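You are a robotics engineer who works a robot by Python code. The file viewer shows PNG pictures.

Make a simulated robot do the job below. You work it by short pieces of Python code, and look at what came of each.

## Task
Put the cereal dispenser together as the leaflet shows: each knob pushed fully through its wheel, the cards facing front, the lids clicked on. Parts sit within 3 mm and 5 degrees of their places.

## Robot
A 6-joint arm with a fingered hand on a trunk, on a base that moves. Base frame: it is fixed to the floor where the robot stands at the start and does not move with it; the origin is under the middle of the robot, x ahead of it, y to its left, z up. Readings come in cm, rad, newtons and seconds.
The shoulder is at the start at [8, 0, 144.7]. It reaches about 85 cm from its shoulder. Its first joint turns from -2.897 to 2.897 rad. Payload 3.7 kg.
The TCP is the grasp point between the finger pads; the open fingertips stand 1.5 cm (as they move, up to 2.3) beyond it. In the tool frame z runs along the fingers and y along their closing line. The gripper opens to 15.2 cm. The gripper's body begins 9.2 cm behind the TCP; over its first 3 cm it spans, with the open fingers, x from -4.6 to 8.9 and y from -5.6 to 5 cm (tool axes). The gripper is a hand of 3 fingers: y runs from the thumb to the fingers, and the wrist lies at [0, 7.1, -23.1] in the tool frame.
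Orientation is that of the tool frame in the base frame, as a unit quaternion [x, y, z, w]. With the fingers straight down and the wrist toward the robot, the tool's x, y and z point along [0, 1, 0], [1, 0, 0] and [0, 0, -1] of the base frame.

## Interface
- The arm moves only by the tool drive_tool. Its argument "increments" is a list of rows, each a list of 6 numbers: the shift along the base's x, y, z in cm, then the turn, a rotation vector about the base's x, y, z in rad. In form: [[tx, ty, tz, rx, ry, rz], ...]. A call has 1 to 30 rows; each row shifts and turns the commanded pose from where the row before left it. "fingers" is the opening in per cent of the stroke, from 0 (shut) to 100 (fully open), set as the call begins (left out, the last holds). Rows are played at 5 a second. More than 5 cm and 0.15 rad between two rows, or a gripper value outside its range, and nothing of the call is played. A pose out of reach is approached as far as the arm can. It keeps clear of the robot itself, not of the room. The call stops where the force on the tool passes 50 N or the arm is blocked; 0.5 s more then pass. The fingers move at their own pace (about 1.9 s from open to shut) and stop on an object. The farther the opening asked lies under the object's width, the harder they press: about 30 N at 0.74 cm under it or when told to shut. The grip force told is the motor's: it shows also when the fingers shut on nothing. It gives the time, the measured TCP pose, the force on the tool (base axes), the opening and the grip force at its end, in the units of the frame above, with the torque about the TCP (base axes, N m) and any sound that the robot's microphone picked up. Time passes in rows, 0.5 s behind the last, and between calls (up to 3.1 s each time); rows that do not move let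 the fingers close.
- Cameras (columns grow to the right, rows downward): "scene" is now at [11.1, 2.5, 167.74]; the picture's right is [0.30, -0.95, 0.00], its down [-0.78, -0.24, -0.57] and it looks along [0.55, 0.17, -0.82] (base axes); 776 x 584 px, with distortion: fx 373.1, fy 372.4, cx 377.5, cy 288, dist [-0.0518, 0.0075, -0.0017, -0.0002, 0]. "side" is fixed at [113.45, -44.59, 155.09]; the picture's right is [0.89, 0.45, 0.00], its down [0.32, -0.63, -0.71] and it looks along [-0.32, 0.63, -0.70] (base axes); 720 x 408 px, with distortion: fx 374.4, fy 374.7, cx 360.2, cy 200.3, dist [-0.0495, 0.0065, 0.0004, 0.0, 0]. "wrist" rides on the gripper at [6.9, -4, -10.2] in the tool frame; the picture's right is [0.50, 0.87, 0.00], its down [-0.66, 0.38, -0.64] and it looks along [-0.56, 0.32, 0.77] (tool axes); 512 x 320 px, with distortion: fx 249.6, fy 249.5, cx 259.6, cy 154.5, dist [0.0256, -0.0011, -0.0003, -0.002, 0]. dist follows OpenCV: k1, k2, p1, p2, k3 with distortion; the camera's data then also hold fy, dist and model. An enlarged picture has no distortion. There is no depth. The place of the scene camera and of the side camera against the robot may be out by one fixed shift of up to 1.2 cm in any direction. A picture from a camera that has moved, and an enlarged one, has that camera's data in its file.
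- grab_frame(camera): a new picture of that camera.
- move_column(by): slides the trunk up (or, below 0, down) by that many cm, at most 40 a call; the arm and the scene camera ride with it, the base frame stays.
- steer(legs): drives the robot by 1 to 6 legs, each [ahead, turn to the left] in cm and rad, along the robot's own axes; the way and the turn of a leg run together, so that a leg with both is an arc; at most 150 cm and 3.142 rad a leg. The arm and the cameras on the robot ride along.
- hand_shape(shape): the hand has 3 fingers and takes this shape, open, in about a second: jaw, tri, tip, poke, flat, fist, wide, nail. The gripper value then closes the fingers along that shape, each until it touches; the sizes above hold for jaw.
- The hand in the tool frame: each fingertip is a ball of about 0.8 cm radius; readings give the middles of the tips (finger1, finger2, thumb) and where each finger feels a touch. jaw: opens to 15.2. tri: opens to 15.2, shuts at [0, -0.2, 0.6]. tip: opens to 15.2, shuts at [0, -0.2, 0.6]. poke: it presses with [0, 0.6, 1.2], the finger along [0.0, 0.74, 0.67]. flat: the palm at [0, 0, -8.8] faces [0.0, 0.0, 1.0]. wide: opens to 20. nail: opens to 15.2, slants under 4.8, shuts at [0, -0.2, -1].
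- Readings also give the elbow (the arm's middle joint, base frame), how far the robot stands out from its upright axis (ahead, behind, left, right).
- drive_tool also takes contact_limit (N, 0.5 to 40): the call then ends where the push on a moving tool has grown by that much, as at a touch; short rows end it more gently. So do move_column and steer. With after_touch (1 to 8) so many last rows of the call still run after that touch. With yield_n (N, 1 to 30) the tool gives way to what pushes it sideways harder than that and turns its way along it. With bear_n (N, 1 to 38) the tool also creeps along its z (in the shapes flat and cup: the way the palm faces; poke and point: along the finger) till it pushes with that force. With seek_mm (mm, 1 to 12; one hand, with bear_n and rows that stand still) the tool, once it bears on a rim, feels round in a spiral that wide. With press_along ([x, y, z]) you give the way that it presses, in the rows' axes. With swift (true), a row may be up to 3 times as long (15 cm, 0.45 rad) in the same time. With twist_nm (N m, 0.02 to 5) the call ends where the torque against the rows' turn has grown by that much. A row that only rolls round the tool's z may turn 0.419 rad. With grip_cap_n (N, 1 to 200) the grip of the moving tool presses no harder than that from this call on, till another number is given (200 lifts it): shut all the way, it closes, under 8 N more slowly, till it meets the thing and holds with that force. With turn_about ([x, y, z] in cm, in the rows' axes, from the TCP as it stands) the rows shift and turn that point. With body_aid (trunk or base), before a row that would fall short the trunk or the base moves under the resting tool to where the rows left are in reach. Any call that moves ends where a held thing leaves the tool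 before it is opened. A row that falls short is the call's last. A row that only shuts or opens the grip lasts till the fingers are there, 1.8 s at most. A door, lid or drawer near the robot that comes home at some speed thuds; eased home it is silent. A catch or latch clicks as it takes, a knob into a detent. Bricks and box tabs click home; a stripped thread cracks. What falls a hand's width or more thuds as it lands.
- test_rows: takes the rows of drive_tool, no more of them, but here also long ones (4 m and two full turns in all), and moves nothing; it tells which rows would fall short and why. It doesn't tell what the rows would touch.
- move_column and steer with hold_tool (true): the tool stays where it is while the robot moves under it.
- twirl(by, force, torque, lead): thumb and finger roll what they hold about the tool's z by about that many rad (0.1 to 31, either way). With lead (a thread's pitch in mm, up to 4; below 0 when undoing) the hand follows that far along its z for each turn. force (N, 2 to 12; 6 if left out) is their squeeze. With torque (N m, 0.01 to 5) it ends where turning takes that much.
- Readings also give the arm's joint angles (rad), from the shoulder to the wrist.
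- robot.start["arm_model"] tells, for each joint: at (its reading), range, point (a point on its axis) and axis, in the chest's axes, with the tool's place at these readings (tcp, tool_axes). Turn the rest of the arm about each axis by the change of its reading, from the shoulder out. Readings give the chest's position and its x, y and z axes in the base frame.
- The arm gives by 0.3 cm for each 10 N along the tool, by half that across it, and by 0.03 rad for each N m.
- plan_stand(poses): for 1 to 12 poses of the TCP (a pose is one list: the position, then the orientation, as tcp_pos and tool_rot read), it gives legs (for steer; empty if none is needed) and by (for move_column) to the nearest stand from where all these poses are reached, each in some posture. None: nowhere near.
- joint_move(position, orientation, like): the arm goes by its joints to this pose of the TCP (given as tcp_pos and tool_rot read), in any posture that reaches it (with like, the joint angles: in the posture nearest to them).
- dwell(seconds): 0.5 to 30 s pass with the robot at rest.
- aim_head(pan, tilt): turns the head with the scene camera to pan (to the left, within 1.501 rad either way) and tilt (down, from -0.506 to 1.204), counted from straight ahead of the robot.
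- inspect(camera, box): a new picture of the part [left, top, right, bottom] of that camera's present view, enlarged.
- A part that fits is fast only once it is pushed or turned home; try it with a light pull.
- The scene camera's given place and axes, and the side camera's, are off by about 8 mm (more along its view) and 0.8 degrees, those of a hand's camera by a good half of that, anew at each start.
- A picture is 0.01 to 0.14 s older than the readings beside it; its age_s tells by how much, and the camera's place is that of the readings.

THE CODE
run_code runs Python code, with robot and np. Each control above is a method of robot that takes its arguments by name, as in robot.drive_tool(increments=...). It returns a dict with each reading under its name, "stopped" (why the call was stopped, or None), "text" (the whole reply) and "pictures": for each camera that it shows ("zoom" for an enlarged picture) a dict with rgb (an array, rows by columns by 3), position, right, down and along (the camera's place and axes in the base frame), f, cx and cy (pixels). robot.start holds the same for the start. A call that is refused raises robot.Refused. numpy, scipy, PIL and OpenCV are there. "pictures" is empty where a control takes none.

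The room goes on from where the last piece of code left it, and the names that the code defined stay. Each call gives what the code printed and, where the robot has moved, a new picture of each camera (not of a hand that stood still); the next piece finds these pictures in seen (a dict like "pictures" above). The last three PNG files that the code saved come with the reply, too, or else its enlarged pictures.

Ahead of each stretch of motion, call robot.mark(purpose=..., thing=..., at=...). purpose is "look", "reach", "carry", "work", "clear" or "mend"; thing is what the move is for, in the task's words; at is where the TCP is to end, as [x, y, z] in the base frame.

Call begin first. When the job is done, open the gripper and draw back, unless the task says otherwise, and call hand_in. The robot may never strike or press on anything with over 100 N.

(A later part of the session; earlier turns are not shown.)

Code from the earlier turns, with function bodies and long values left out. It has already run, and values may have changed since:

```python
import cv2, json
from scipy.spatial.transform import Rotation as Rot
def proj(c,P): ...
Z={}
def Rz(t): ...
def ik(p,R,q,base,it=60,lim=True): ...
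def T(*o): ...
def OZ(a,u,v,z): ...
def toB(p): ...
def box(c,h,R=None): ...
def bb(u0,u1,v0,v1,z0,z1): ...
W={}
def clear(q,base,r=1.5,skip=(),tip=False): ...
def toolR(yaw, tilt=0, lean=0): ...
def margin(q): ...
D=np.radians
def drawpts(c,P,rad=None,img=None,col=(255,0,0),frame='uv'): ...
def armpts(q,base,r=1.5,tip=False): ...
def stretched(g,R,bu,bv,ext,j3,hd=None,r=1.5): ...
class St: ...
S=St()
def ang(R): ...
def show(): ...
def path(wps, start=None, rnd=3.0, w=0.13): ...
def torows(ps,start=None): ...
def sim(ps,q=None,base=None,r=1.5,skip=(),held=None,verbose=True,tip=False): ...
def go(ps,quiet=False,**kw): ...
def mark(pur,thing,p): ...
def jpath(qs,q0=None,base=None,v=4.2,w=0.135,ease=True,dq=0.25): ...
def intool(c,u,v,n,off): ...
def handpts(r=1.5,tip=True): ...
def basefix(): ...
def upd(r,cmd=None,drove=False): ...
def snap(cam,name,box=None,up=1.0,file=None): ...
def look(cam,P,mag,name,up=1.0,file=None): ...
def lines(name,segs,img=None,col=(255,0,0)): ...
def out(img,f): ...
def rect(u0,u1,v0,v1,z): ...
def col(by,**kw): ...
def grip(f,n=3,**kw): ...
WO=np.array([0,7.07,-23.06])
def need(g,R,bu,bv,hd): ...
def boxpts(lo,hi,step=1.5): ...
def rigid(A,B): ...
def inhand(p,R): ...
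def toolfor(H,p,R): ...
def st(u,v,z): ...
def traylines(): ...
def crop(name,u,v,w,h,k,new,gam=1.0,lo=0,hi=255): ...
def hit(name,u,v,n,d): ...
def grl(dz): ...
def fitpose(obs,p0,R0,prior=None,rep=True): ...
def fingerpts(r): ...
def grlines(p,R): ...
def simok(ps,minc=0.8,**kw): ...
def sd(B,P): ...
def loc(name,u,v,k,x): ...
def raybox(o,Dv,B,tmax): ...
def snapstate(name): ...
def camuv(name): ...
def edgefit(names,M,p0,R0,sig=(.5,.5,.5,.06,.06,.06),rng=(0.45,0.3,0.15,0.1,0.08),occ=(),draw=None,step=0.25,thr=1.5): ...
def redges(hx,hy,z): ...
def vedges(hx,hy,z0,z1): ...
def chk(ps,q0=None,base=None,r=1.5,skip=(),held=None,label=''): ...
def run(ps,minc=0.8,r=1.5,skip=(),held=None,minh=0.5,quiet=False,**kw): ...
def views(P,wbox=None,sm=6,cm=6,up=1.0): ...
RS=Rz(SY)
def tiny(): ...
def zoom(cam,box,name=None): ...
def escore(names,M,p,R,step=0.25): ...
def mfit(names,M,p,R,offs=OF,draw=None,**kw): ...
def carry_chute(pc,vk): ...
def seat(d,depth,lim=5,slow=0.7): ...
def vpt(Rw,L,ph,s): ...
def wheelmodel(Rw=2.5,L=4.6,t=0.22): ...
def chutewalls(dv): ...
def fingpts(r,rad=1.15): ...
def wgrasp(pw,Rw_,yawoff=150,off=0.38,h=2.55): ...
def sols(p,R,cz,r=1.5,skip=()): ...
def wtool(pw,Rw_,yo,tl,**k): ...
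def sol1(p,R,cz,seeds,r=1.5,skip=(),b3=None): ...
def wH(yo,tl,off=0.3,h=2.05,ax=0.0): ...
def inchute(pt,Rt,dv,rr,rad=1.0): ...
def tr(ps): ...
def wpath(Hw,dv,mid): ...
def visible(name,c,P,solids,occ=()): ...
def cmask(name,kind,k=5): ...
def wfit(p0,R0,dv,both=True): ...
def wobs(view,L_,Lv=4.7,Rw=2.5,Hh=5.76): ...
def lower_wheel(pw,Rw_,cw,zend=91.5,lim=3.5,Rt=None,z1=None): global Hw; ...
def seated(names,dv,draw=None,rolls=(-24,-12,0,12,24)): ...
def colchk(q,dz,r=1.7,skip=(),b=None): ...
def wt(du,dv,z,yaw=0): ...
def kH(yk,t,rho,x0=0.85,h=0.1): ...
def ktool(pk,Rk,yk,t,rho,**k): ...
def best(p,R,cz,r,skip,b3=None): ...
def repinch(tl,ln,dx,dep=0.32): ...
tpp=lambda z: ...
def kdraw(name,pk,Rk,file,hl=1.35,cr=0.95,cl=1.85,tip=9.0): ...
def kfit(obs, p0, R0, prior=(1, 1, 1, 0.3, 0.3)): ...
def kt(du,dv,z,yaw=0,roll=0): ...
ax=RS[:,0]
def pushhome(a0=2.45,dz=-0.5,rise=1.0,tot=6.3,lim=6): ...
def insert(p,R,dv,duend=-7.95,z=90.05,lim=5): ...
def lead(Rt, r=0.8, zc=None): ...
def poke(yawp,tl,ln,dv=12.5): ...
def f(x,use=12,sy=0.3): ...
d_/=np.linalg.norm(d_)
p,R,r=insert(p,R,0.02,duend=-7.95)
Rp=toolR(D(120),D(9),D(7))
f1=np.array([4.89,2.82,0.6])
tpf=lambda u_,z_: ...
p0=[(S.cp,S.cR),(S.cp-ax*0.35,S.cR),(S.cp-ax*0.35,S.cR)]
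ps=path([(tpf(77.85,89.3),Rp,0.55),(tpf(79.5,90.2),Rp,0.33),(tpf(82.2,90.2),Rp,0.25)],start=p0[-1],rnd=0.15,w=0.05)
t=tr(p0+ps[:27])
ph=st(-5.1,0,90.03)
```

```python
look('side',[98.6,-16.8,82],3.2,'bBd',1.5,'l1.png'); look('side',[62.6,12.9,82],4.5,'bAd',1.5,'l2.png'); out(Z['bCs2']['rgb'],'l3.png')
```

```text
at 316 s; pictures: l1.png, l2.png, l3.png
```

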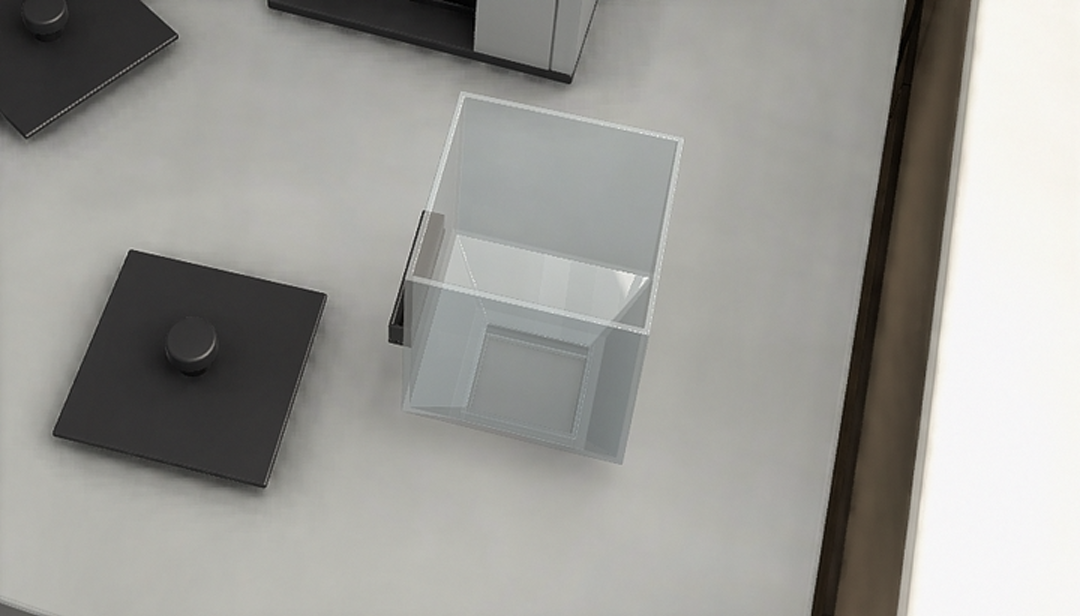

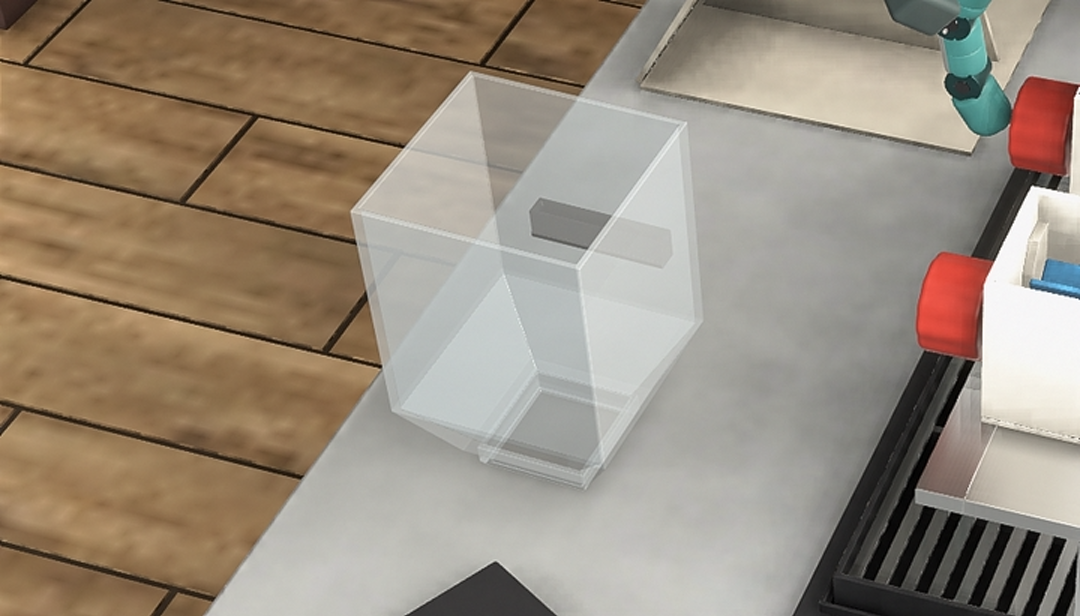

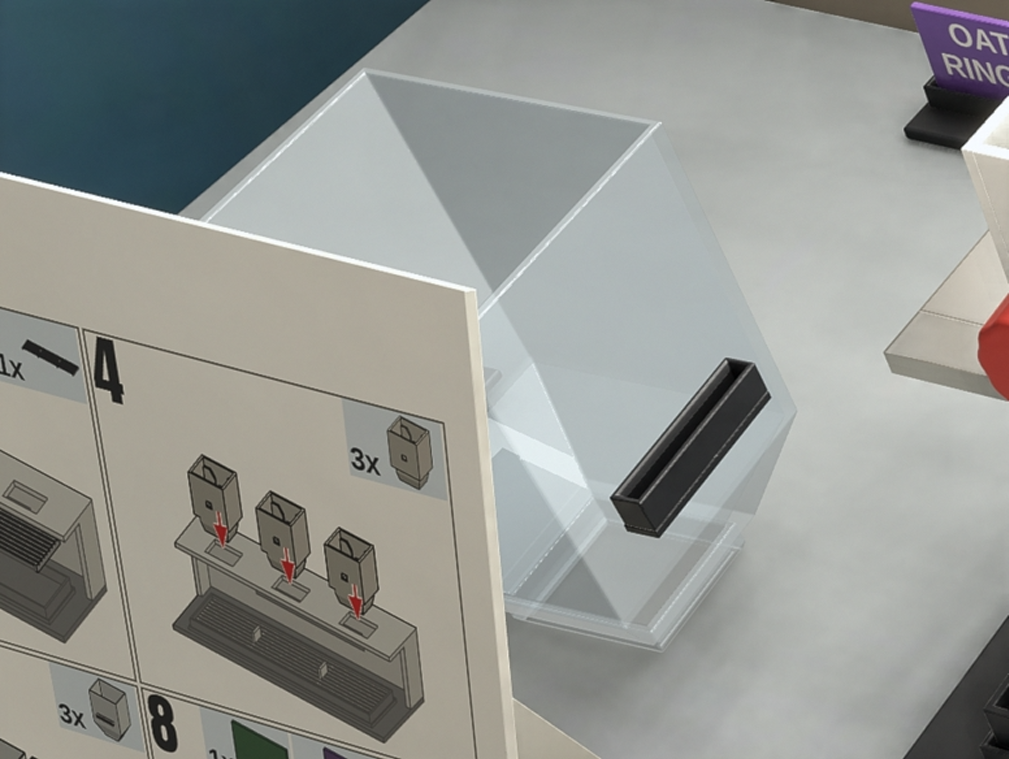

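```python
Bt=[T(('bBs2',a_,b_),('bBd',c_,d_)) for a_,b_,c_,d_ in((389,288,461,92),(393,39,684,138),(789,101,650,334),(825,363,406,279))]
At=[T(('bAs2',a_,b_),('bAd',c_,d_)) for a_,b_,c_,d_ in((191,361,472,71),(386,33,687,123),(749,152,580,269),(591,511,351,211))]
for L_ in(Bt,At):
    P=np.array([x_[0] for x_ in L_]); print(P,[np.round(x_[1],2) for x_ in L_],P.mean(0),np.linalg.norm(P-np.roll(P,1,0),axis=1))
cB=np.array([x_[0] for x_ in Bt]).mean(0); RB=Rz(D(3.3)); loc=lambda P:RB.T@(P-cB)
print('shoulder',loc(T(('bBs2',621,646),('bBd',403,409))[0]))
print('holder front top R',loc(T(('bBs2',612,576),('bBd',389,326))[0]),'front bottom R',loc(T(('bBs2',592,609),('bBd',390,343))[0]),'front top L',loc(T(('bBs2',342,536),('bBd',423,212))[0]))
print('spigot',loc(OZ('bBs2',289,623,74)),loc(OZ('bBs2',467,659,74)),OZ('bAd',482,462,74),OZ('bAd',586,489,74))
print('C top',OZ('bCs2',365,69,90.1),OZ('bCs2',661,122,90.1),'spig',OZ('bCs2',660,652,74),OZ('bCs2',742,545,74))
out(crop('bBs2',470,560,360,220,3,'c1',gam=0.8),'l1.png'); look('side',cB+[-5.8,-1,-7.5],12,'c2',1.3,'l2.png');
```

```text
[[ 93.06 -11.79  90.11]
 [103.55 -11.19  90.1 ]
 [104.14 -21.67  90.11]
 [ 93.64 -22.27  90.14]] [array([0.05, 0.05]), array([0.02, 0.02]), array([0.02, 0.02]), array([0.07, 0.07])] [ 98.6  -16.73  90.11] [10.49 10.51 10.49 10.52]
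[[57.6  18.43 90.09]
 [68.08 17.97 90.08]
 [67.63  7.44 90.11]
 [57.14  7.85 90.16]] [array([0., 0.]), array([0.04, 0.04]), array([0.01, 0.01]), array([0.01, 0.01])] [62.61 12.92 90.11] [10.6  10.49 10.54 10.5 ]
shoulder [ -5.3   -5.22 -11.37]
holder front top R [-6.48 -3.3  -7.48] front bottom R [-6.43 -3.37 -8.92] front top L [-6.49  3.66 -7.99]
spigot [ -2.65   2.66 -16.11] [ -2.67  -2.76 -16.11] [59.76 10.28 74.  ] [65.06 10.15 74.  ]
C top [87.19 62.36 90.1 ] [87.77 51.91 90.1 ] spig [79.73 54.04 74.  ] [85.01 54.31 74.  ]
at 316 s; pictures: l1.png, l2.png
```

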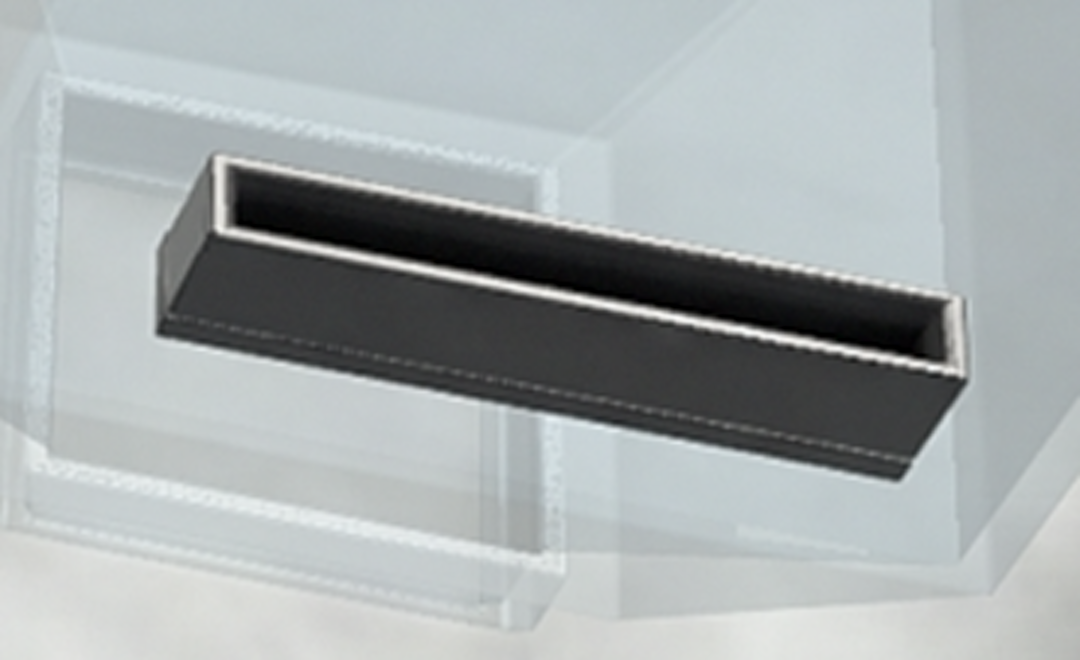

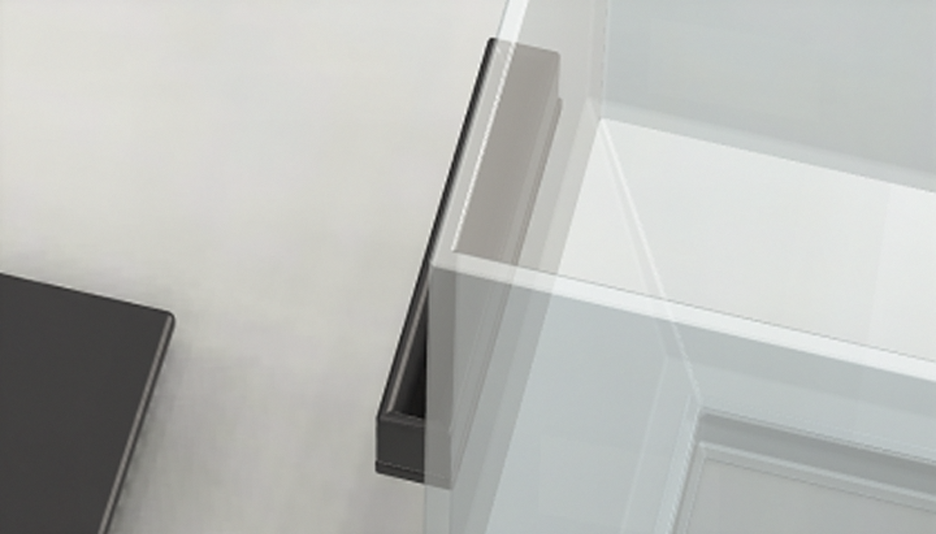

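```python
BN={'A':(np.array([62.61,12.92,90.1]),-2.4-90),'B':(np.array([98.6,-16.73,90.1]),3.3),'C':(np.array([82.24,56.84,90.1]),93.2)}
SING={0:180,120:180,240:180,90:270,210:270,330:270,30:90,150:90,270:90,60:0,180:0,300:0}
def bH(yb,tl=0,ln=0,o=0.3,dep=1.45):
    R=toolR(D(yb),D(tl),D(ln)); s_=D(SING[yb]); return np.array([-o*np.cos(s_),-o*np.sin(s_),-dep])-0.6*R[:,2],R
def btool(pb,Rb,*a,**k):
    p,R=bH(*a,**k); return pb+Rb@p,Rb@R
def rep(p,R,czs,b3=None,r=7.0,skip=('binA','binB','binC')):
    return [(cz,)+b_ for cz in czs for b_ in [best(p,R,cz,r,skip,b3)] if b_]
print('A grasp',rep(*btool(BN['A'][0],Rz(D(BN['A'][1])),180),(148,146,142)))
for z_ in(111.5,109): print('A place',z_,rep(*btool(st(0,0,z_),RS,180),(148,146,142)))
print('B grasp',rep(*btool(BN['B'][0],Rz(D(BN['B'][1])),210),(136,132,128,124)))
for z_ in(111.5,109): print('B place',z_,rep(*btool(st(0,-12.5,z_),RS,210),(148,146,142)))
for bv in(46,52,58):
  for hd in(0,):
    b3=(30.2,bv,D(hd))
    for ln in(0,-8):
        print(bv,ln,'C grasp',rep(*btool(BN['C'][0],Rz(D(BN['C'][1])),270,0,ln),(148,145,142,139,136),b3),ang(btool(BN['C'][0],Rz(D(BN['C'][1])),270,0,ln)[1]))
        for z_ in(111.5,109): print('    C place',z_,rep(*btool(st(0,12.5,z_),RS,270,0,ln),(148,145),b3))
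tiny()
```

```text
A grasp []
A place 111.5 [(148, 0.32, 16.69, -2.68), (146, 0.31, 16.69, -2.7), (142, 0.27, 16.69, -2.73)]
A place 109 [(148, 0.35, 14.23, -2.65), (146, 0.33, 14.23, -2.67), (142, 0.29, 14.23, -2.71)]
B grasp [(128, 0.64, 9.43, 2.18), (124, 0.63, 9.42, 2.25)]
B place 111.5 [(148, 0.11, 16.67, 2.89), (146, 0.1, 16.67, 2.9), (142, 0.08, 16.67, 2.92)]
B place 109 [(148, 0.13, 14.2, 2.87), (146, 0.12, 14.2, 2.89), (142, 0.09, 14.2, 2.91)]
46 0 C grasp [] [3.2 0.  0. ]
    C place 111.5 []
    C place 109 []
46 -8 C grasp [(145, 0.04, 3.89, 0.18)] [3.23 7.99 0.45]
    C place 111.5 []
    C place 109 []
52 0 C grasp [] [3.2 0.  0. ]
    C place 111.5 []
    C place 109 [(148, 0.01, 14.2, 1.34)]
52 -8 C grasp [(148, 0.16, 3.89, 0.05)] [3.23 7.99 0.45]
    C place 111.5 []
    C place 109 [(148, -0.0, 13.44, 1.38)]
58 0 C grasp [] [3.2 0.  0. ]
    C place 111.5 [(148, 0.06, 16.67, 1.17)]
    C place 109 [(145, 0.04, 14.2, 1.19)]
58 -8 C grasp [(148, 0.14, 3.89, -0.08)] [3.23 7.99 0.45]
    C place 111.5 [(148, -0.0, 15.87, 1.26)]
    C place 109 [(148, 0.07, 13.44, 1.21)]
at 316 s; pictures: t.png
```

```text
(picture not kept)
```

```python
import time
def mg(p,R,b,sgn):
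    az=np.arctan2(p[1]-b[1],p[0]-b[0])-b[2]; w_=p+R@WO
    if np.linalg.norm(w_-[b[0]+8*np.cos(b[2]),b[1]+8*np.sin(b[2]),b[3]])>60.0: return -1
    rel=(np.arctan2(R[1,1],R[0,1])-az-b[2])%(2*np.pi)
    q,ok=ik(p,R,[-az,0.6,1.0,0.4*sgn,-1.4,sgn*2.2],b,25)
    return margin(q) if ok and q[5]*sgn>0 and q[4]<0 else -1
def wallH(wall,yb,tl,dep=2.5,off=0.35):
    # wall: azimuth of the wall in the bin frame; tl: tilt in the wall's plane
    n_=np.array([np.cos(D(wall)),np.sin(D(wall)),0]); s_=np.array([np.cos(D(SING[yb])),np.sin(D(SING[yb])),0])
    R=Rot.from_rotvec(n_*D(tl)).as_matrix()@toolR(D(yb)); return 5.12*n_-off*s_+[0,0,-dep]-0.6*R[:,2],R
GR=[(('out',yb,tl,ln),bH(yb,tl,ln)) for yb in range(90,300,30) for tl,ln in((0,0),(8,0),(0,8),(0,-8))]
GR+=[(('wall',wall,yb,tl),wallH(wall,yb,tl)) for wall in(0,90,180,270) for yb in range(90,300,30) if (SING[yb]-wall)%180==0 for tl in(-18,0,18)]
def search(n,b3,holes):
    res=[]
    for name,(hp_,hR) in GR:
        pb,yw=BN[n]; Rb=Rz(D(yw))
        for sgn in(-1,1):
            gm=max((mg(pb+Rb@hp_,Rb@hR,b3+(cz,),sgn),cz) for cz in(147.5,140,132,124))
            if gm[0]<0.08: continue
            for dv in holes:
                pm=max((min(mg(st(0,dv,z_)+RS@hp_,RS@hR,b3+(cz,),sgn) for z_ in(111,109)),cz) for cz in(147.5,141))
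                if pm[0]>0.08: res.append((round(min(gm[0],pm[0]),2),name,sgn,dv,(round(gm[0],2),gm[1]),(round(pm[0],2),pm[1])))
    return sorted(res,key=lambda x_:-x_[0])
t0=time.time(); b3=tuple(float(x_) for x_ in S.base[:3])
for n in('A','B'):
    print(n,'here'); 
    rs=search(n,b3,(-12.5,0,12.5))
    for x_ in [x_ for x_ in rs if x_[1][0]=='out'][:12]+[x_ for x_ in rs if x_[1][0]=='wall'][:8]: print('  ',x_)
print(time.time()-t0); tiny()
```

```text
A here
   (0.16, ('wall', 90, 210, -18), -1, 12.5, (0.16, 147.5), (0.21, 147.5))
   (0.09, ('wall', 0, 180, 18), -1, -12.5, (0.09, 147.5), (0.13, 141))
   (0.09, ('wall', 0, 180, 18), -1, 0, (0.09, 147.5), (0.33, 147.5))
   (0.09, ('wall', 0, 180, 18), -1, 12.5, (0.09, 147.5), (0.58, 147.5))
   (0.09, ('wall', 90, 210, 0), -1, 12.5, (0.29, 147.5), (0.09, 141))
B here
   (0.47, ('out', 240, 8, 0), 1, 0, (0.47, 124), (0.47, 147.5))
   (0.42, ('out', 240, 8, 0), 1, -12.5, (0.47, 124), (0.42, 147.5))
   (0.33, ('out', 240, 8, 0), 1, 12.5, (0.47, 124), (0.33, 147.5))
   (0.24, ('out', 150, 8, 0), -1, -12.5, (0.24, 140), (0.44, 147.5))
   (0.24, ('out', 150, 8, 0), -1, 0, (0.24, 140), (0.44, 147.5))
   (0.24, ('out', 150, 8, 0), -1, 12.5, (0.24, 140), (0.53, 147.5))
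   (0.22, ('out', 150, 0, -8), -1, -12.5, (0.22, 132), (0.37, 147.5))
   (0.22, ('out', 150, 0, -8), -1, 0, (0.22, 132), (0.4, 147.5))
   (0.21, ('out', 120, 0, 0), -1, 0, (0.67, 124), (0.21, 147.5))
   (0.21, ('out', 120, 8, 0), -1, -12.5, (0.82, 132), (0.21, 147.5))
   (0.21, ('out', 120, 8, 0), -1, 0, (0.82, 132), (0.21, 147.5))
   (0.19, ('out', 120, 0, 8), -1, 0, (0.67, 124), (0.19, 147.5))
   (0.46, ('wall', 90, 270, -18), 1, 0, (0.46, 132), (0.56, 147.5))
   (0.46, ('wall', 90, 270, -18), 1, 12.5, (0.46, 132), (0.79, 147.5))
   (0.4, ('wall', 90, 150, -18), -1, -12.5, (0.4, 140), (0.57, 147.5))
   (0.4, ('wall', 90, 150, -18), -1, 0, (0.4, 140), (0.56, 147.5))
   (0.37, ('wall', 180, 240, 18), 1, 0, (0.5, 132), (0.37, 147.5))
   (0.35, ('wall', 90, 270, -18), 1, -12.5, (0.46, 132), (0.35, 147.5))
   (0.28, ('wall', 180, 240, 0), 1, -12.5, (0.28, 124), (0.29, 147.5))
   (0.28, ('wall', 180, 240, 0), 1, 0, (0.28, 124), (0.37, 147.5))
19.15765643119812
at 316 s; pictures: t.png
```

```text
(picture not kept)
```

```python
for bv in(48,):
  b3=(30.2,float(bv),0.0)
  for n in('A','C'):
    print(n,bv); rs=search(n,b3,(-12.5,0,12.5))
    for x_ in [x_ for x_ in rs if x_[1][0]=='out'][:16]+[x_ for x_ in rs if x_[1][0]=='wall'][:16]: print('  ',x_)
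tiny()
```

```text
A 48
   (0.39, ('out', 120, 0, 8), -1, 0, (0.39, 147.5), (0.44, 147.5))
   (0.36, ('out', 120, 8, 0), -1, 0, (0.36, 147.5), (0.47, 147.5))
   (0.36, ('out', 120, 8, 0), -1, 12.5, (0.36, 147.5), (0.43, 147.5))
   (0.35, ('out', 120, 0, 0), -1, -12.5, (0.35, 147.5), (0.35, 147.5))
   (0.35, ('out', 120, 0, 0), -1, 0, (0.35, 147.5), (0.45, 147.5))
   (0.35, ('out', 120, 0, 0), -1, 12.5, (0.35, 147.5), (0.36, 147.5))
   (0.35, ('out', 120, 0, -8), -1, -12.5, (0.35, 147.5), (0.38, 147.5))
   (0.35, ('out', 120, 0, -8), -1, 0, (0.35, 147.5), (0.46, 147.5))
   (0.35, ('out', 120, 0, -8), -1, 12.5, (0.35, 147.5), (0.4, 147.5))
   (0.34, ('out', 120, 8, 0), -1, -12.5, (0.36, 147.5), (0.34, 147.5))
   (0.33, ('out', 120, 0, 8), -1, 12.5, (0.39, 147.5), (0.33, 147.5))
   (0.29, ('out', 120, 0, 8), -1, -12.5, (0.39, 147.5), (0.29, 141))
   (0.23, ('out', 240, 0, 0), 1, 0, (0.44, 147.5), (0.23, 147.5))
   (0.22, ('out', 240, 8, 0), 1, 0, (0.42, 147.5), (0.22, 147.5))
   (0.22, ('out', 240, 8, 0), 1, 12.5, (0.42, 147.5), (0.22, 147.5))
   (0.21, ('out', 240, 0, -8), 1, 0, (0.34, 147.5), (0.21, 147.5))
   (0.51, ('wall', 0, 120, 18), -1, 12.5, (0.63, 147.5), (0.51, 147.5))
   (0.48, ('wall', 0, 120, 18), -1, 0, (0.63, 147.5), (0.48, 141))
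   (0.38, ('wall', 180, 120, -18), -1, 0, (0.43, 147.5), (0.38, 147.5))
   (0.36, ('wall', 0, 240, 0), 1, 12.5, (0.57, 147.5), (0.36, 147.5))
   (0.33, ('wall', 0, 240, -18), 1, 0, (0.33, 147.5), (0.47, 147.5))
   (0.33, ('wall', 0, 240, -18), 1, 12.5, (0.33, 147.5), (0.36, 147.5))
   (0.32, ('wall', 90, 90, -18), -1, -12.5, (0.32, 147.5), (0.62, 147.5))
   (0.32, ('wall', 90, 90, -18), -1, 0, (0.32, 147.5), (0.39, 147.5))
   (0.29, ('wall', 0, 240, 18), 1, 12.5, (0.92, 147.5), (0.29, 141))
   (0.28, ('wall', 90, 150, -18), -1, 12.5, (0.67, 147.5), (0.28, 147.5))
   (0.27, ('wall', 0, 120, 0), -1, 0, (0.27, 140), (0.57, 147.5))
   (0.27, ('wall', 0, 120, 0), -1, 12.5, (0.27, 140), (0.52, 147.5))
   (0.26, ('wall', 180, 120, 0), -1, 0, (0.26, 147.5), (0.37, 147.5))
   (0.26, ('wall', 180, 120, 0), -1, 12.5, (0.26, 147.5), (0.29, 147.5))
   (0.25, ('wall', 180, 120, 0), -1, -12.5, (0.26, 147.5), (0.25, 147.5))
   (0.23, ('wall', 180, 120, -18), -1, 12.5, (0.43, 147.5), (0.23, 147.5))
C 48
   (0.56, ('out', 180, 0, -8), 1, -12.5, (0.56, 147.5), (0.6, 147.5))
   (0.51, ('out', 180, 0, 0), 1, -12.5, (0.51, 147.5), (0.62, 147.5))
   (0.49, ('out', 180, 8, 0), 1, -12.5, (0.49, 147.5), (0.64, 147.5))
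   (0.35, ('out', 180, 8, 0), 1, 0, (0.49, 147.5), (0.35, 147.5))
   (0.34, ('out', 180, 0, -8), 1, 0, (0.56, 147.5), (0.34, 147.5))
   (0.33, ('out', 180, 0, 0), 1, 0, (0.51, 147.5), (0.33, 147.5))
   (0.32, ('out', 180, 0, 8), 1, 0, (0.53, 147.5), (0.32, 147.5))
   (0.32, ('out', 210, 0, 0), 1, 0, (0.32, 147.5), (0.41, 147.5))
   (0.32, ('out', 210, 0, 0), 1, 12.5, (0.32, 147.5), (0.37, 147.5))
   (0.32, ('out', 210, 8, 0), 1, -12.5, (0.32, 147.5), (0.46, 141))
   (0.32, ('out', 210, 8, 0), 1, 0, (0.32, 147.5), (0.45, 147.5))
   (0.32, ('out', 210, 8, 0), 1, 12.5, (0.32, 147.5), (0.45, 147.5))
   (0.31, ('out', 210, 0, -8), 1, -12.5, (0.31, 147.5), (0.45, 141))
   (0.31, ('out', 210, 0, -8), 1, 0, (0.31, 147.5), (0.41, 147.5))
   (0.31, ('out', 210, 0, -8), 1, 12.5, (0.31, 147.5), (0.37, 147.5))
   (0.18, ('out', 240, 0, -8), 1, 0, (0.18, 147.5), (0.21, 147.5))
   (0.61, ('wall', 180, 180, 18), 1, -12.5, (0.61, 147.5), (0.63, 147.5))
   (0.59, ('wall', 0, 180, -18), 1, -12.5, (0.79, 147.5), (0.59, 147.5))
   (0.49, ('wall', 180, 180, 0), 1, -12.5, (0.49, 147.5), (0.6, 147.5))
   (0.4, ('wall', 180, 180, 18), 1, 0, (0.61, 147.5), (0.4, 147.5))
   (0.35, ('wall', 0, 180, 0), 1, 0, (0.63, 147.5), (0.35, 147.5))
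   (0.34, ('wall', 180, 180, 0), 1, 0, (0.49, 147.5), (0.34, 147.5))
   (0.33, ('wall', 0, 180, -18), 1, 0, (0.79, 147.5), (0.33, 147.5))
   (0.32, ('wall', 0, 180, 18), 1, 0, (0.4, 140), (0.32, 141))
   (0.31, ('wall', 0, 240, -18), 1, 0, (0.31, 147.5), (0.47, 147.5))
   (0.31, ('wall', 0, 240, -18), 1, 12.5, (0.31, 147.5), (0.36, 147.5))
   (0.26, ('wall', 90, 210, 18), 1, 0, (0.26, 147.5), (0.39, 147.5))
   (0.26, ('wall', 90, 210, 18), 1, 12.5, (0.26, 147.5), (0.31, 147.5))
   (0.22, ('wall', 270, 150, 18), 1, -12.5, (0.67, 140), (0.22, 147.5))
   (0.21, ('wall', 90, 90, 18), -1, 0, (0.32, 147.5), (0.21, 141))
   (0.21, ('wall', 180, 240, 18), 1, -12.5, (0.21, 147.5), (0.25, 147.5))
   (0.2, ('wall', 90, 210, 0), 1, -12.5, (0.2, 147.5), (0.54, 147.5))
at 316 s; pictures: t.png
```

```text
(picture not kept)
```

```python
PB={'BR':-12.5,'BM':0,'BL':12.5}
def binbox(dv): return box(st(0,dv,103.4),[5.25,5.25,5.7],RS)
for bv in(42,45,48):
  for hd in(-15,0):
    b3=(30.2,float(bv),D(hd)); o=[]
    for n,yb,dv,sgn,tl,ln in(('A',150,12.5,-1,0,0),('A',150,12.5,-1,6,0),('A',150,12.5,-1,0,6),('C',210,-12.5,1,0,0),('C',210,-12.5,1,6,0)):
        pb,yw=BN[n]
        gm=max((round(mg(*btool(pb,Rz(D(yw)),yb,tl,ln),b3+(cz,),sgn),2),cz) for cz in(147.5,144,140))
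        pm=max((round(min(mg(*btool(st(0,dv,z_),RS,yb,tl,ln),b3+(cz,),sgn) for z_ in(111,109)),2),cz) for cz in(147.5,144,140))
        o.append((n,tl,ln,gm,pm))
    print(bv,hd,o)
print({k:(np.round(W[k][0],1),np.round(W[k][1],1)) for k in('leaf','leafback','cards','sill')},W['leaf'][2])
tiny()
```

```text
42 -15 [('A', 0, 0, (0.44, 147.5), (0.25, 147.5)), ('A', 6, 0, (0.46, 147.5), (0.27, 147.5)), ('A', 0, 6, (0.51, 147.5), (0.27, 147.5)), ('C', 0, 0, (0.31, 144), (0.46, 147.5)), ('C', 6, 0, (0.3, 144), (0.48, 147.5))]
42 0 [('A', 0, 0, (0.48, 147.5), (0.21, 147.5)), ('A', 6, 0, (0.5, 147.5), (0.24, 147.5)), ('A', 0, 6, (0.55, 147.5), (0.23, 147.5)), ('C', 0, 0, (0.43, 147.5), (0.49, 147.5)), ('C', 6, 0, (0.25, 144), (0.49, 147.5))]
45 -15 [('A', 0, 0, (0.5, 147.5), (0.2, 147.5)), ('A', 6, 0, (0.52, 147.5), (0.22, 147.5)), ('A', 0, 6, (0.56, 147.5), (0.21, 147.5)), ('C', 0, 0, (0.43, 147.5), (0.52, 147.5)), ('C', 6, 0, (0.25, 144), (0.51, 147.5))]
45 0 [('A', 0, 0, (0.54, 147.5), (0.16, 147.5)), ('A', 6, 0, (0.57, 147.5), (0.18, 147.5)), ('A', 0, 6, (0.6, 147.5), (0.18, 147.5)), ('C', 0, 0, (0.37, 147.5), (0.48, 144)), ('C', 6, 0, (0.36, 147.5), (0.54, 147.5))]
48 -15 [('A', 0, 0, (0.56, 147.5), (0.15, 147.5)), ('A', 6, 0, (0.58, 147.5), (0.17, 147.5)), ('A', 0, 6, (0.62, 147.5), (0.16, 147.5)), ('C', 0, 0, (0.37, 147.5), (0.43, 140)), ('C', 6, 0, (0.2, 144), (0.58, 147.5))]
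48 0 [('A', 0, 0, (0.6, 147.5), (0.11, 147.5)), ('A', 6, 0, (0.63, 147.5), (0.13, 147.5)), ('A', 0, 6, (0.66, 147.5), (0.13, 147.5)), ('C', 0, 0, (0.32, 147.5), (-1, 147.5)), ('C', 6, 0, (0.32, 147.5), (0.54, 144))]
{'leaf': (array([62.8, 60.5, 87.2]), array([ 0.2, 21. , 15.2])), 'leafback': (array([66. , 60.5, 81. ]), array([ 4. , 14.5,  7. ])), 'cards': (array([109.2,  49.8,  76.5]), array([ 1.2, 11.2,  2.5])), 'sill': (array([124.8,   3. ,  85. ]), array([10.2, 75. ,  2. ]))} [[ 0.87  0.    0.49]
 [ 0.    1.    0.  ]
 [-0.49  0.    0.87]]
at 316 s; pictures: t.png
```

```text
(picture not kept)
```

```python
import inspect as _i
import dis
snap('scene','n_sc',file='a.png'); snap('side','n_sd',up=1.5,file='b.png'); snap('wrist','n_w',up=1.5,file='c.png')
```

```text
at 316 s; pictures: a.png, b.png, c.png
```

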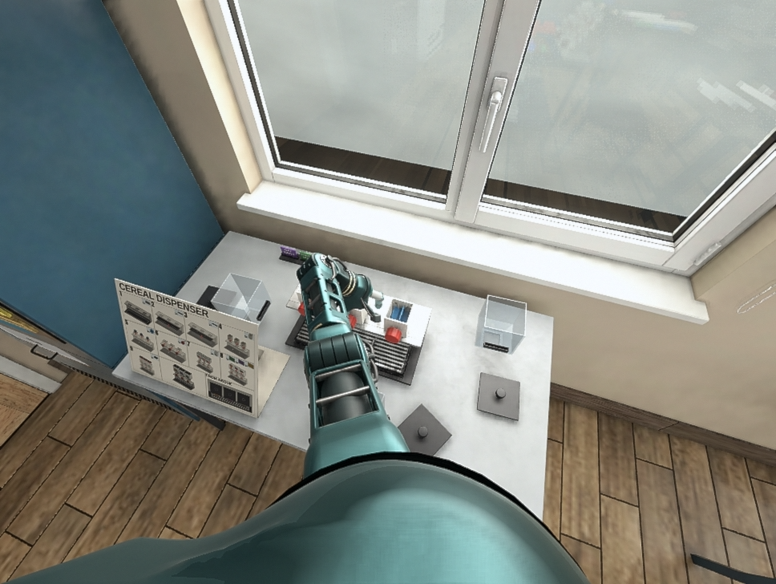

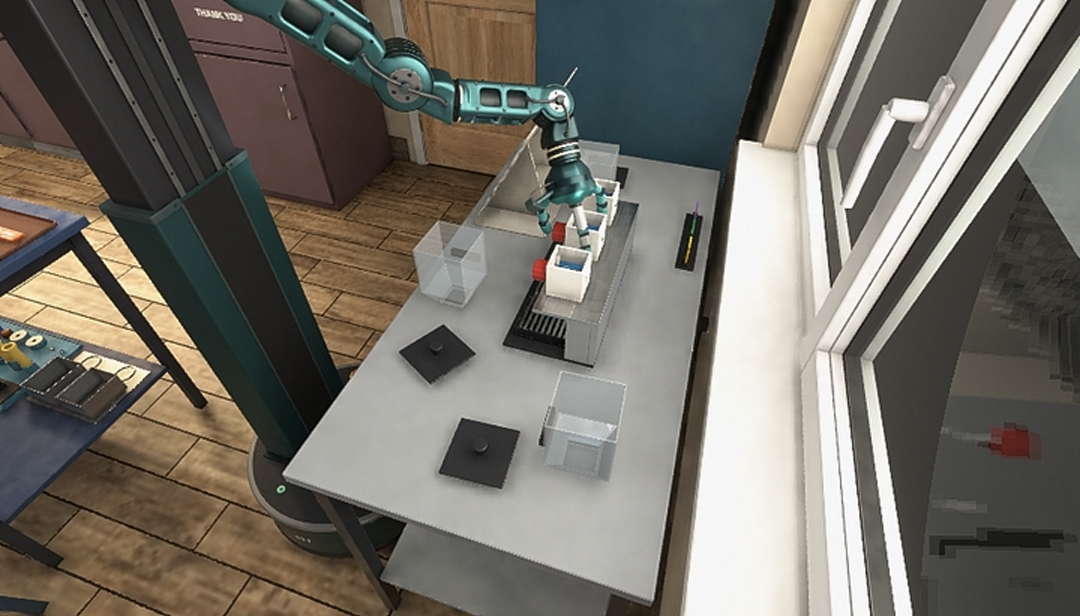

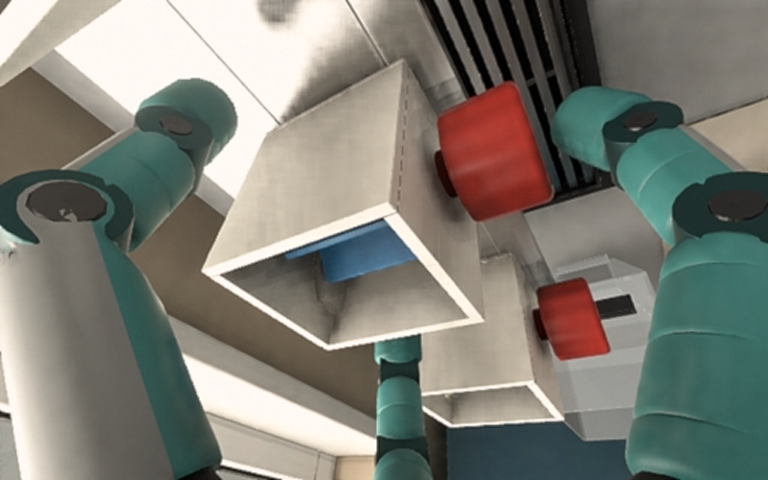

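```python
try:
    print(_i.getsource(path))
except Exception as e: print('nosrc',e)
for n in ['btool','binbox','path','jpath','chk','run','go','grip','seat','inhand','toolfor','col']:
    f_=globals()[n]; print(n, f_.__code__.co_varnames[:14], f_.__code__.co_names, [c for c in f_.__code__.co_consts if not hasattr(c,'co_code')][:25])
print(binbox(0))
print(btool(np.array([0,0,0.]),np.eye(3),150,8,0))
print(btool(np.array([0,0,0.]),np.eye(3),120,0,0))
print(toolR(150,8,0))
```

```text
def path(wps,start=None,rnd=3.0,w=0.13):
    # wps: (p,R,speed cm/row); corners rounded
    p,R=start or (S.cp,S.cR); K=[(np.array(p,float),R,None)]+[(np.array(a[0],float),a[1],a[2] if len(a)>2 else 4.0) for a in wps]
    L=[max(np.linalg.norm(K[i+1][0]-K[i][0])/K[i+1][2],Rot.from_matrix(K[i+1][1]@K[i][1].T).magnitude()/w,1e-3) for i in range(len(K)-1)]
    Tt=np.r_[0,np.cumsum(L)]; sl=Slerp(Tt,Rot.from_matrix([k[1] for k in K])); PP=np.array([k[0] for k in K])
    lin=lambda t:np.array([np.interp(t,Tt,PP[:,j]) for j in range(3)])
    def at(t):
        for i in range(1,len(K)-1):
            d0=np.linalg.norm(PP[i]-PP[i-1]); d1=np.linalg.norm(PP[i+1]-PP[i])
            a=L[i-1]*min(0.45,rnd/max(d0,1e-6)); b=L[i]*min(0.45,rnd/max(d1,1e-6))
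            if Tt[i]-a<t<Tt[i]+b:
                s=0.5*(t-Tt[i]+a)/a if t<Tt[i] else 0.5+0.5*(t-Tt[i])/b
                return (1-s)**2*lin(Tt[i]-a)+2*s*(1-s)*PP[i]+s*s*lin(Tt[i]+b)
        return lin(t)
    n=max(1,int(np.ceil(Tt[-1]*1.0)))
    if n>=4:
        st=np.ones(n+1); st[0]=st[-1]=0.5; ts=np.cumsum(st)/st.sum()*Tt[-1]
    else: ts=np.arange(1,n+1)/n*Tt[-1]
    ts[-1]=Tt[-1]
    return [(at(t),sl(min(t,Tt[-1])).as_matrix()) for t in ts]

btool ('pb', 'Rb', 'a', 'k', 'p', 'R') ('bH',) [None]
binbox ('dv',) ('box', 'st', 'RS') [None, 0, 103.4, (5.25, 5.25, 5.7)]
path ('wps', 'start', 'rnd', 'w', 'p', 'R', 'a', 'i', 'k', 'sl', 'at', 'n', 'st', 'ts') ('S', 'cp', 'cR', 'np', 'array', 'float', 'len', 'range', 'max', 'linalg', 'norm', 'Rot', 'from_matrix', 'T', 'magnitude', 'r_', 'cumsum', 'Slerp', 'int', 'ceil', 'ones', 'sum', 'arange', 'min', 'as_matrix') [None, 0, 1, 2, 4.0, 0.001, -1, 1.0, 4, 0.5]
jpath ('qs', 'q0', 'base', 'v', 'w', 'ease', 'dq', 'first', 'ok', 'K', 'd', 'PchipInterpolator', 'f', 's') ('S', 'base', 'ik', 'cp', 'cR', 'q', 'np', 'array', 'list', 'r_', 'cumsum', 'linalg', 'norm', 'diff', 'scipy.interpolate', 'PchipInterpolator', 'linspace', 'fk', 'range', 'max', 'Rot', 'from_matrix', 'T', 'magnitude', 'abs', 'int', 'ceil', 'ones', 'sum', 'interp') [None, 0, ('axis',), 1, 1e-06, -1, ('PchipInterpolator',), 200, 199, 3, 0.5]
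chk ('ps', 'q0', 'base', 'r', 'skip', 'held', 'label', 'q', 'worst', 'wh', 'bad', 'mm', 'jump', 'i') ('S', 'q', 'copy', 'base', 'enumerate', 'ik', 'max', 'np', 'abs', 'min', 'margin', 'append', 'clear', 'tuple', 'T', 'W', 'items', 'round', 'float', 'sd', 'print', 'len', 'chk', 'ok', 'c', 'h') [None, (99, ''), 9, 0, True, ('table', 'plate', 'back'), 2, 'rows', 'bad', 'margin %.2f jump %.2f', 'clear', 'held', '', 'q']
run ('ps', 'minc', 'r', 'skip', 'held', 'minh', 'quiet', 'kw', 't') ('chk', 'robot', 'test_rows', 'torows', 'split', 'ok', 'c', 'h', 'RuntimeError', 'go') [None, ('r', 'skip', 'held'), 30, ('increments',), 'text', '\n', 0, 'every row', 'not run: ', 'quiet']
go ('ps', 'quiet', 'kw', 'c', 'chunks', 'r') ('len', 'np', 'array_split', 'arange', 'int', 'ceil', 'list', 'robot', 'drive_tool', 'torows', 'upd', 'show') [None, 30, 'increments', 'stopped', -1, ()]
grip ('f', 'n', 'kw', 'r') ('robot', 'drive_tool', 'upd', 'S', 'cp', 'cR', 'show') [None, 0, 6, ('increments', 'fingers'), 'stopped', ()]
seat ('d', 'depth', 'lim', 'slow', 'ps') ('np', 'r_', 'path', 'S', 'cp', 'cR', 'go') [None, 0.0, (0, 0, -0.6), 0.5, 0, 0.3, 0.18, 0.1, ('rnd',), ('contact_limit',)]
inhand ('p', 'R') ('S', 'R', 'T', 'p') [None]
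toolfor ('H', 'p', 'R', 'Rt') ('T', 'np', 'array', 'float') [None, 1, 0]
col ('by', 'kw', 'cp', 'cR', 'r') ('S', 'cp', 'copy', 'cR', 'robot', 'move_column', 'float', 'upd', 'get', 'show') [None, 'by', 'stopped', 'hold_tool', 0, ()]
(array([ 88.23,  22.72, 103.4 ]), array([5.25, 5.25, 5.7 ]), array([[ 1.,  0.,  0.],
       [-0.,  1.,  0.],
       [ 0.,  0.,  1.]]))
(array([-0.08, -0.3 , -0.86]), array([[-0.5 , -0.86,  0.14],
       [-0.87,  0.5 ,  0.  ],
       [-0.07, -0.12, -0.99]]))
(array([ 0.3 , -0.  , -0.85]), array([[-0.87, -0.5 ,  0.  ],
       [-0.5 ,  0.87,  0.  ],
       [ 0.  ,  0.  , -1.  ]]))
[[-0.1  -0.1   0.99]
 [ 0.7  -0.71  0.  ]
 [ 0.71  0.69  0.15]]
at 316 s; pictures: none, as the robot has not moved
```

```python
pB=BN['B'][0]; RB=Rz(D(BN['B'][1]))
look('side',pB-[0,0,8],5,'bd',1.6,'a.png'); look('scene',pB-[0,0,8],6,'bs',1.2,'b.png')
print(Z['bd']['rgb'].shape,Z['bs']['rgb'].shape)
print(SING)
```

```text
(658, 1152, 3) (701, 931, 3)
{0: 180, 120: 180, 240: 180, 90: 270, 210: 270, 330: 270, 30: 90, 150: 90, 270: 90, 60: 0, 180: 0, 300: 0}
at 316 s; pictures: a.png, b.png
```

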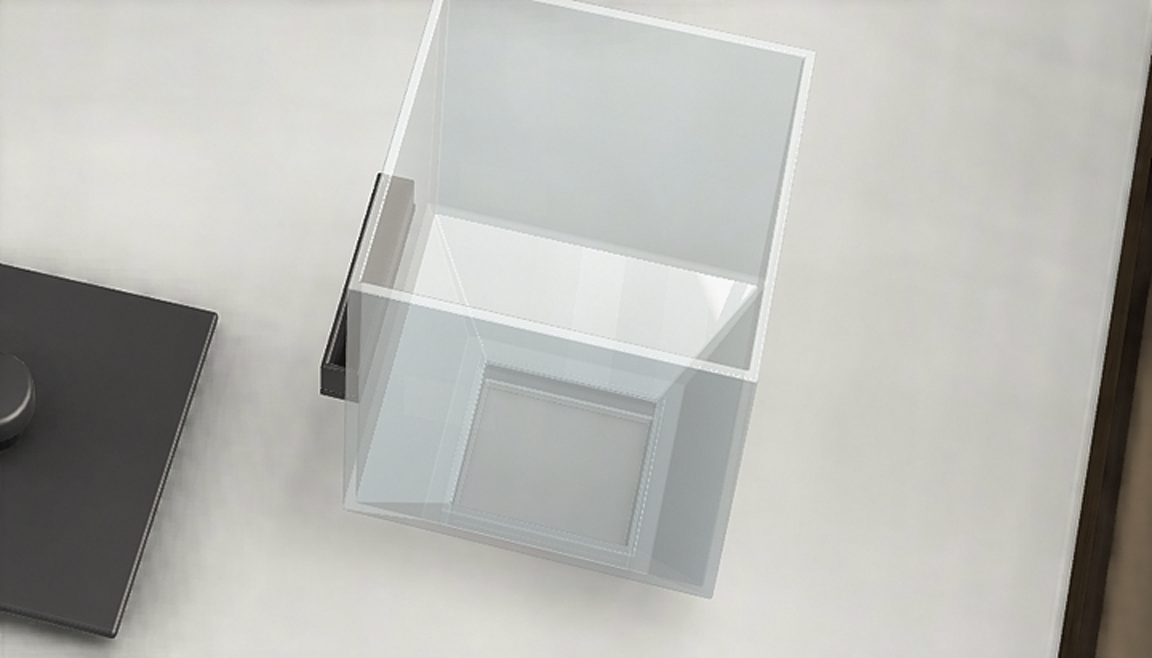

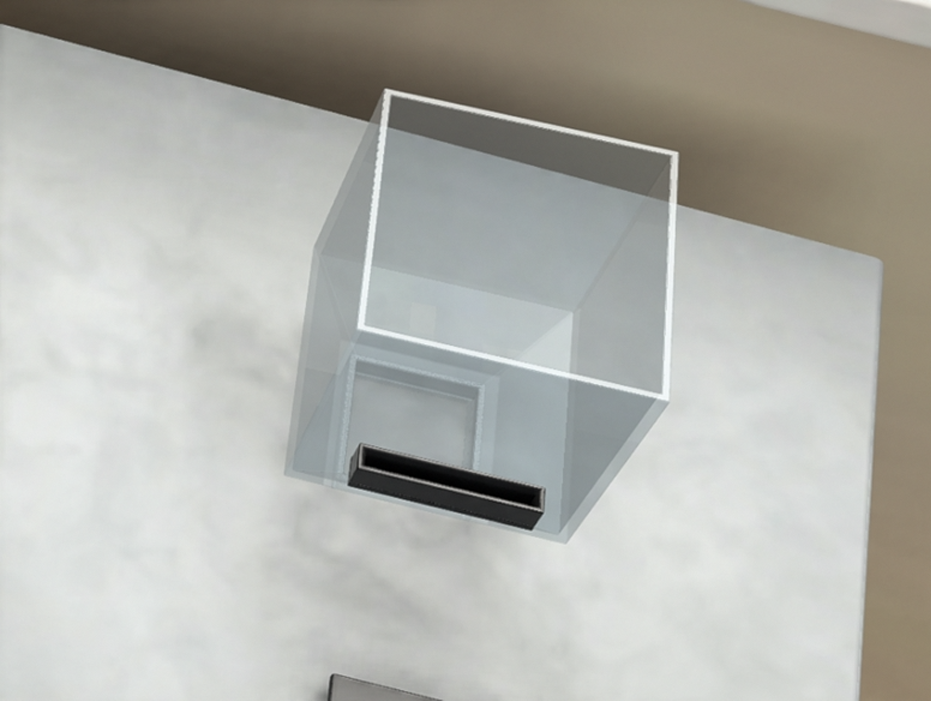

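```python
h=5.25
obs=[('bd',350,287,(-h,-h,0)),('bd',758,381,(h,-h,0)),('bd',815,52,(h,h,0)),('bd',343,508,(-h,-h,-11.4)),('bd',713,598,(h,-h,-11.4)),
('bs',385,89,(h,h,0)),('bs',678,153,(h,-h,0)),('bs',669,401,(-h,-h,0)),('bs',358,329,(-h,h,0)),('bs',284,473,(-h,h,-11.4)),('bs',567,543,(-h,-h,-11.4)),('bs',314,247,(h,h,-11.4))]
p_,R_=fitpose(obs,pB,RB)
def bedges():
    E=redges(h,h,0)+redges(h,h,-11.4)+vedges(h,h,0,-11.4)+redges(2.675,2.675,-16.1)
    r=[(-6.45,-3.35,-7.5),(-5.25,-3.35,-7.5),(-5.25,3.35,-7.5),(-6.45,3.35,-7.5)]
    E+=[(r[i],r[(i+1)%4]) for i in range(4)]
    E+=[((-6.45,s*3.35,-7.5),(-6.45,s*3.35,-8.95)) for s in(-1,1)]+[((-6.45,-3.35,-8.95),(-6.45,3.35,-8.95))]
    return E
def edraw(name,items,file,step=0.3,rad=18):
    img=np.ascontiguousarray(Z[name]['rgb']).copy(); c=camuv(name)
    for E,p,R,colr in items:
        for a_,b_ in np.array(E,float):
            n=max(2,int(np.linalg.norm(b_-a_)/step)+1); P=p+np.linspace(a_,b_,n)@R.T
            ok=(P-c['position'])@c['along']>1
            for u_,v_ in proj(c,P[ok]) if ok.any() else []:
                if abs(u_)<5000 and abs(v_)<5000: cv2.circle(img,(int(u_*16),int(v_*16)),rad,colr,-1,cv2.LINE_AA,4)
    if file: out(img,file)
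    return img
edraw('bd',[(bedges(),p_,R_,(255,0,0))],'a.png'); edraw('bs',[(bedges(),p_,R_,(255,0,0))],'b.png');
```

```text
fit [ 98.61 -16.72  90.07] rpy [-0.02  0.02  3.06] res [2.3 0.4 1.2 3.5 2.  1.5 0.9 1.4 0.7 2.4 0.5 1.8]
at 316 s; pictures: a.png, b.png
```

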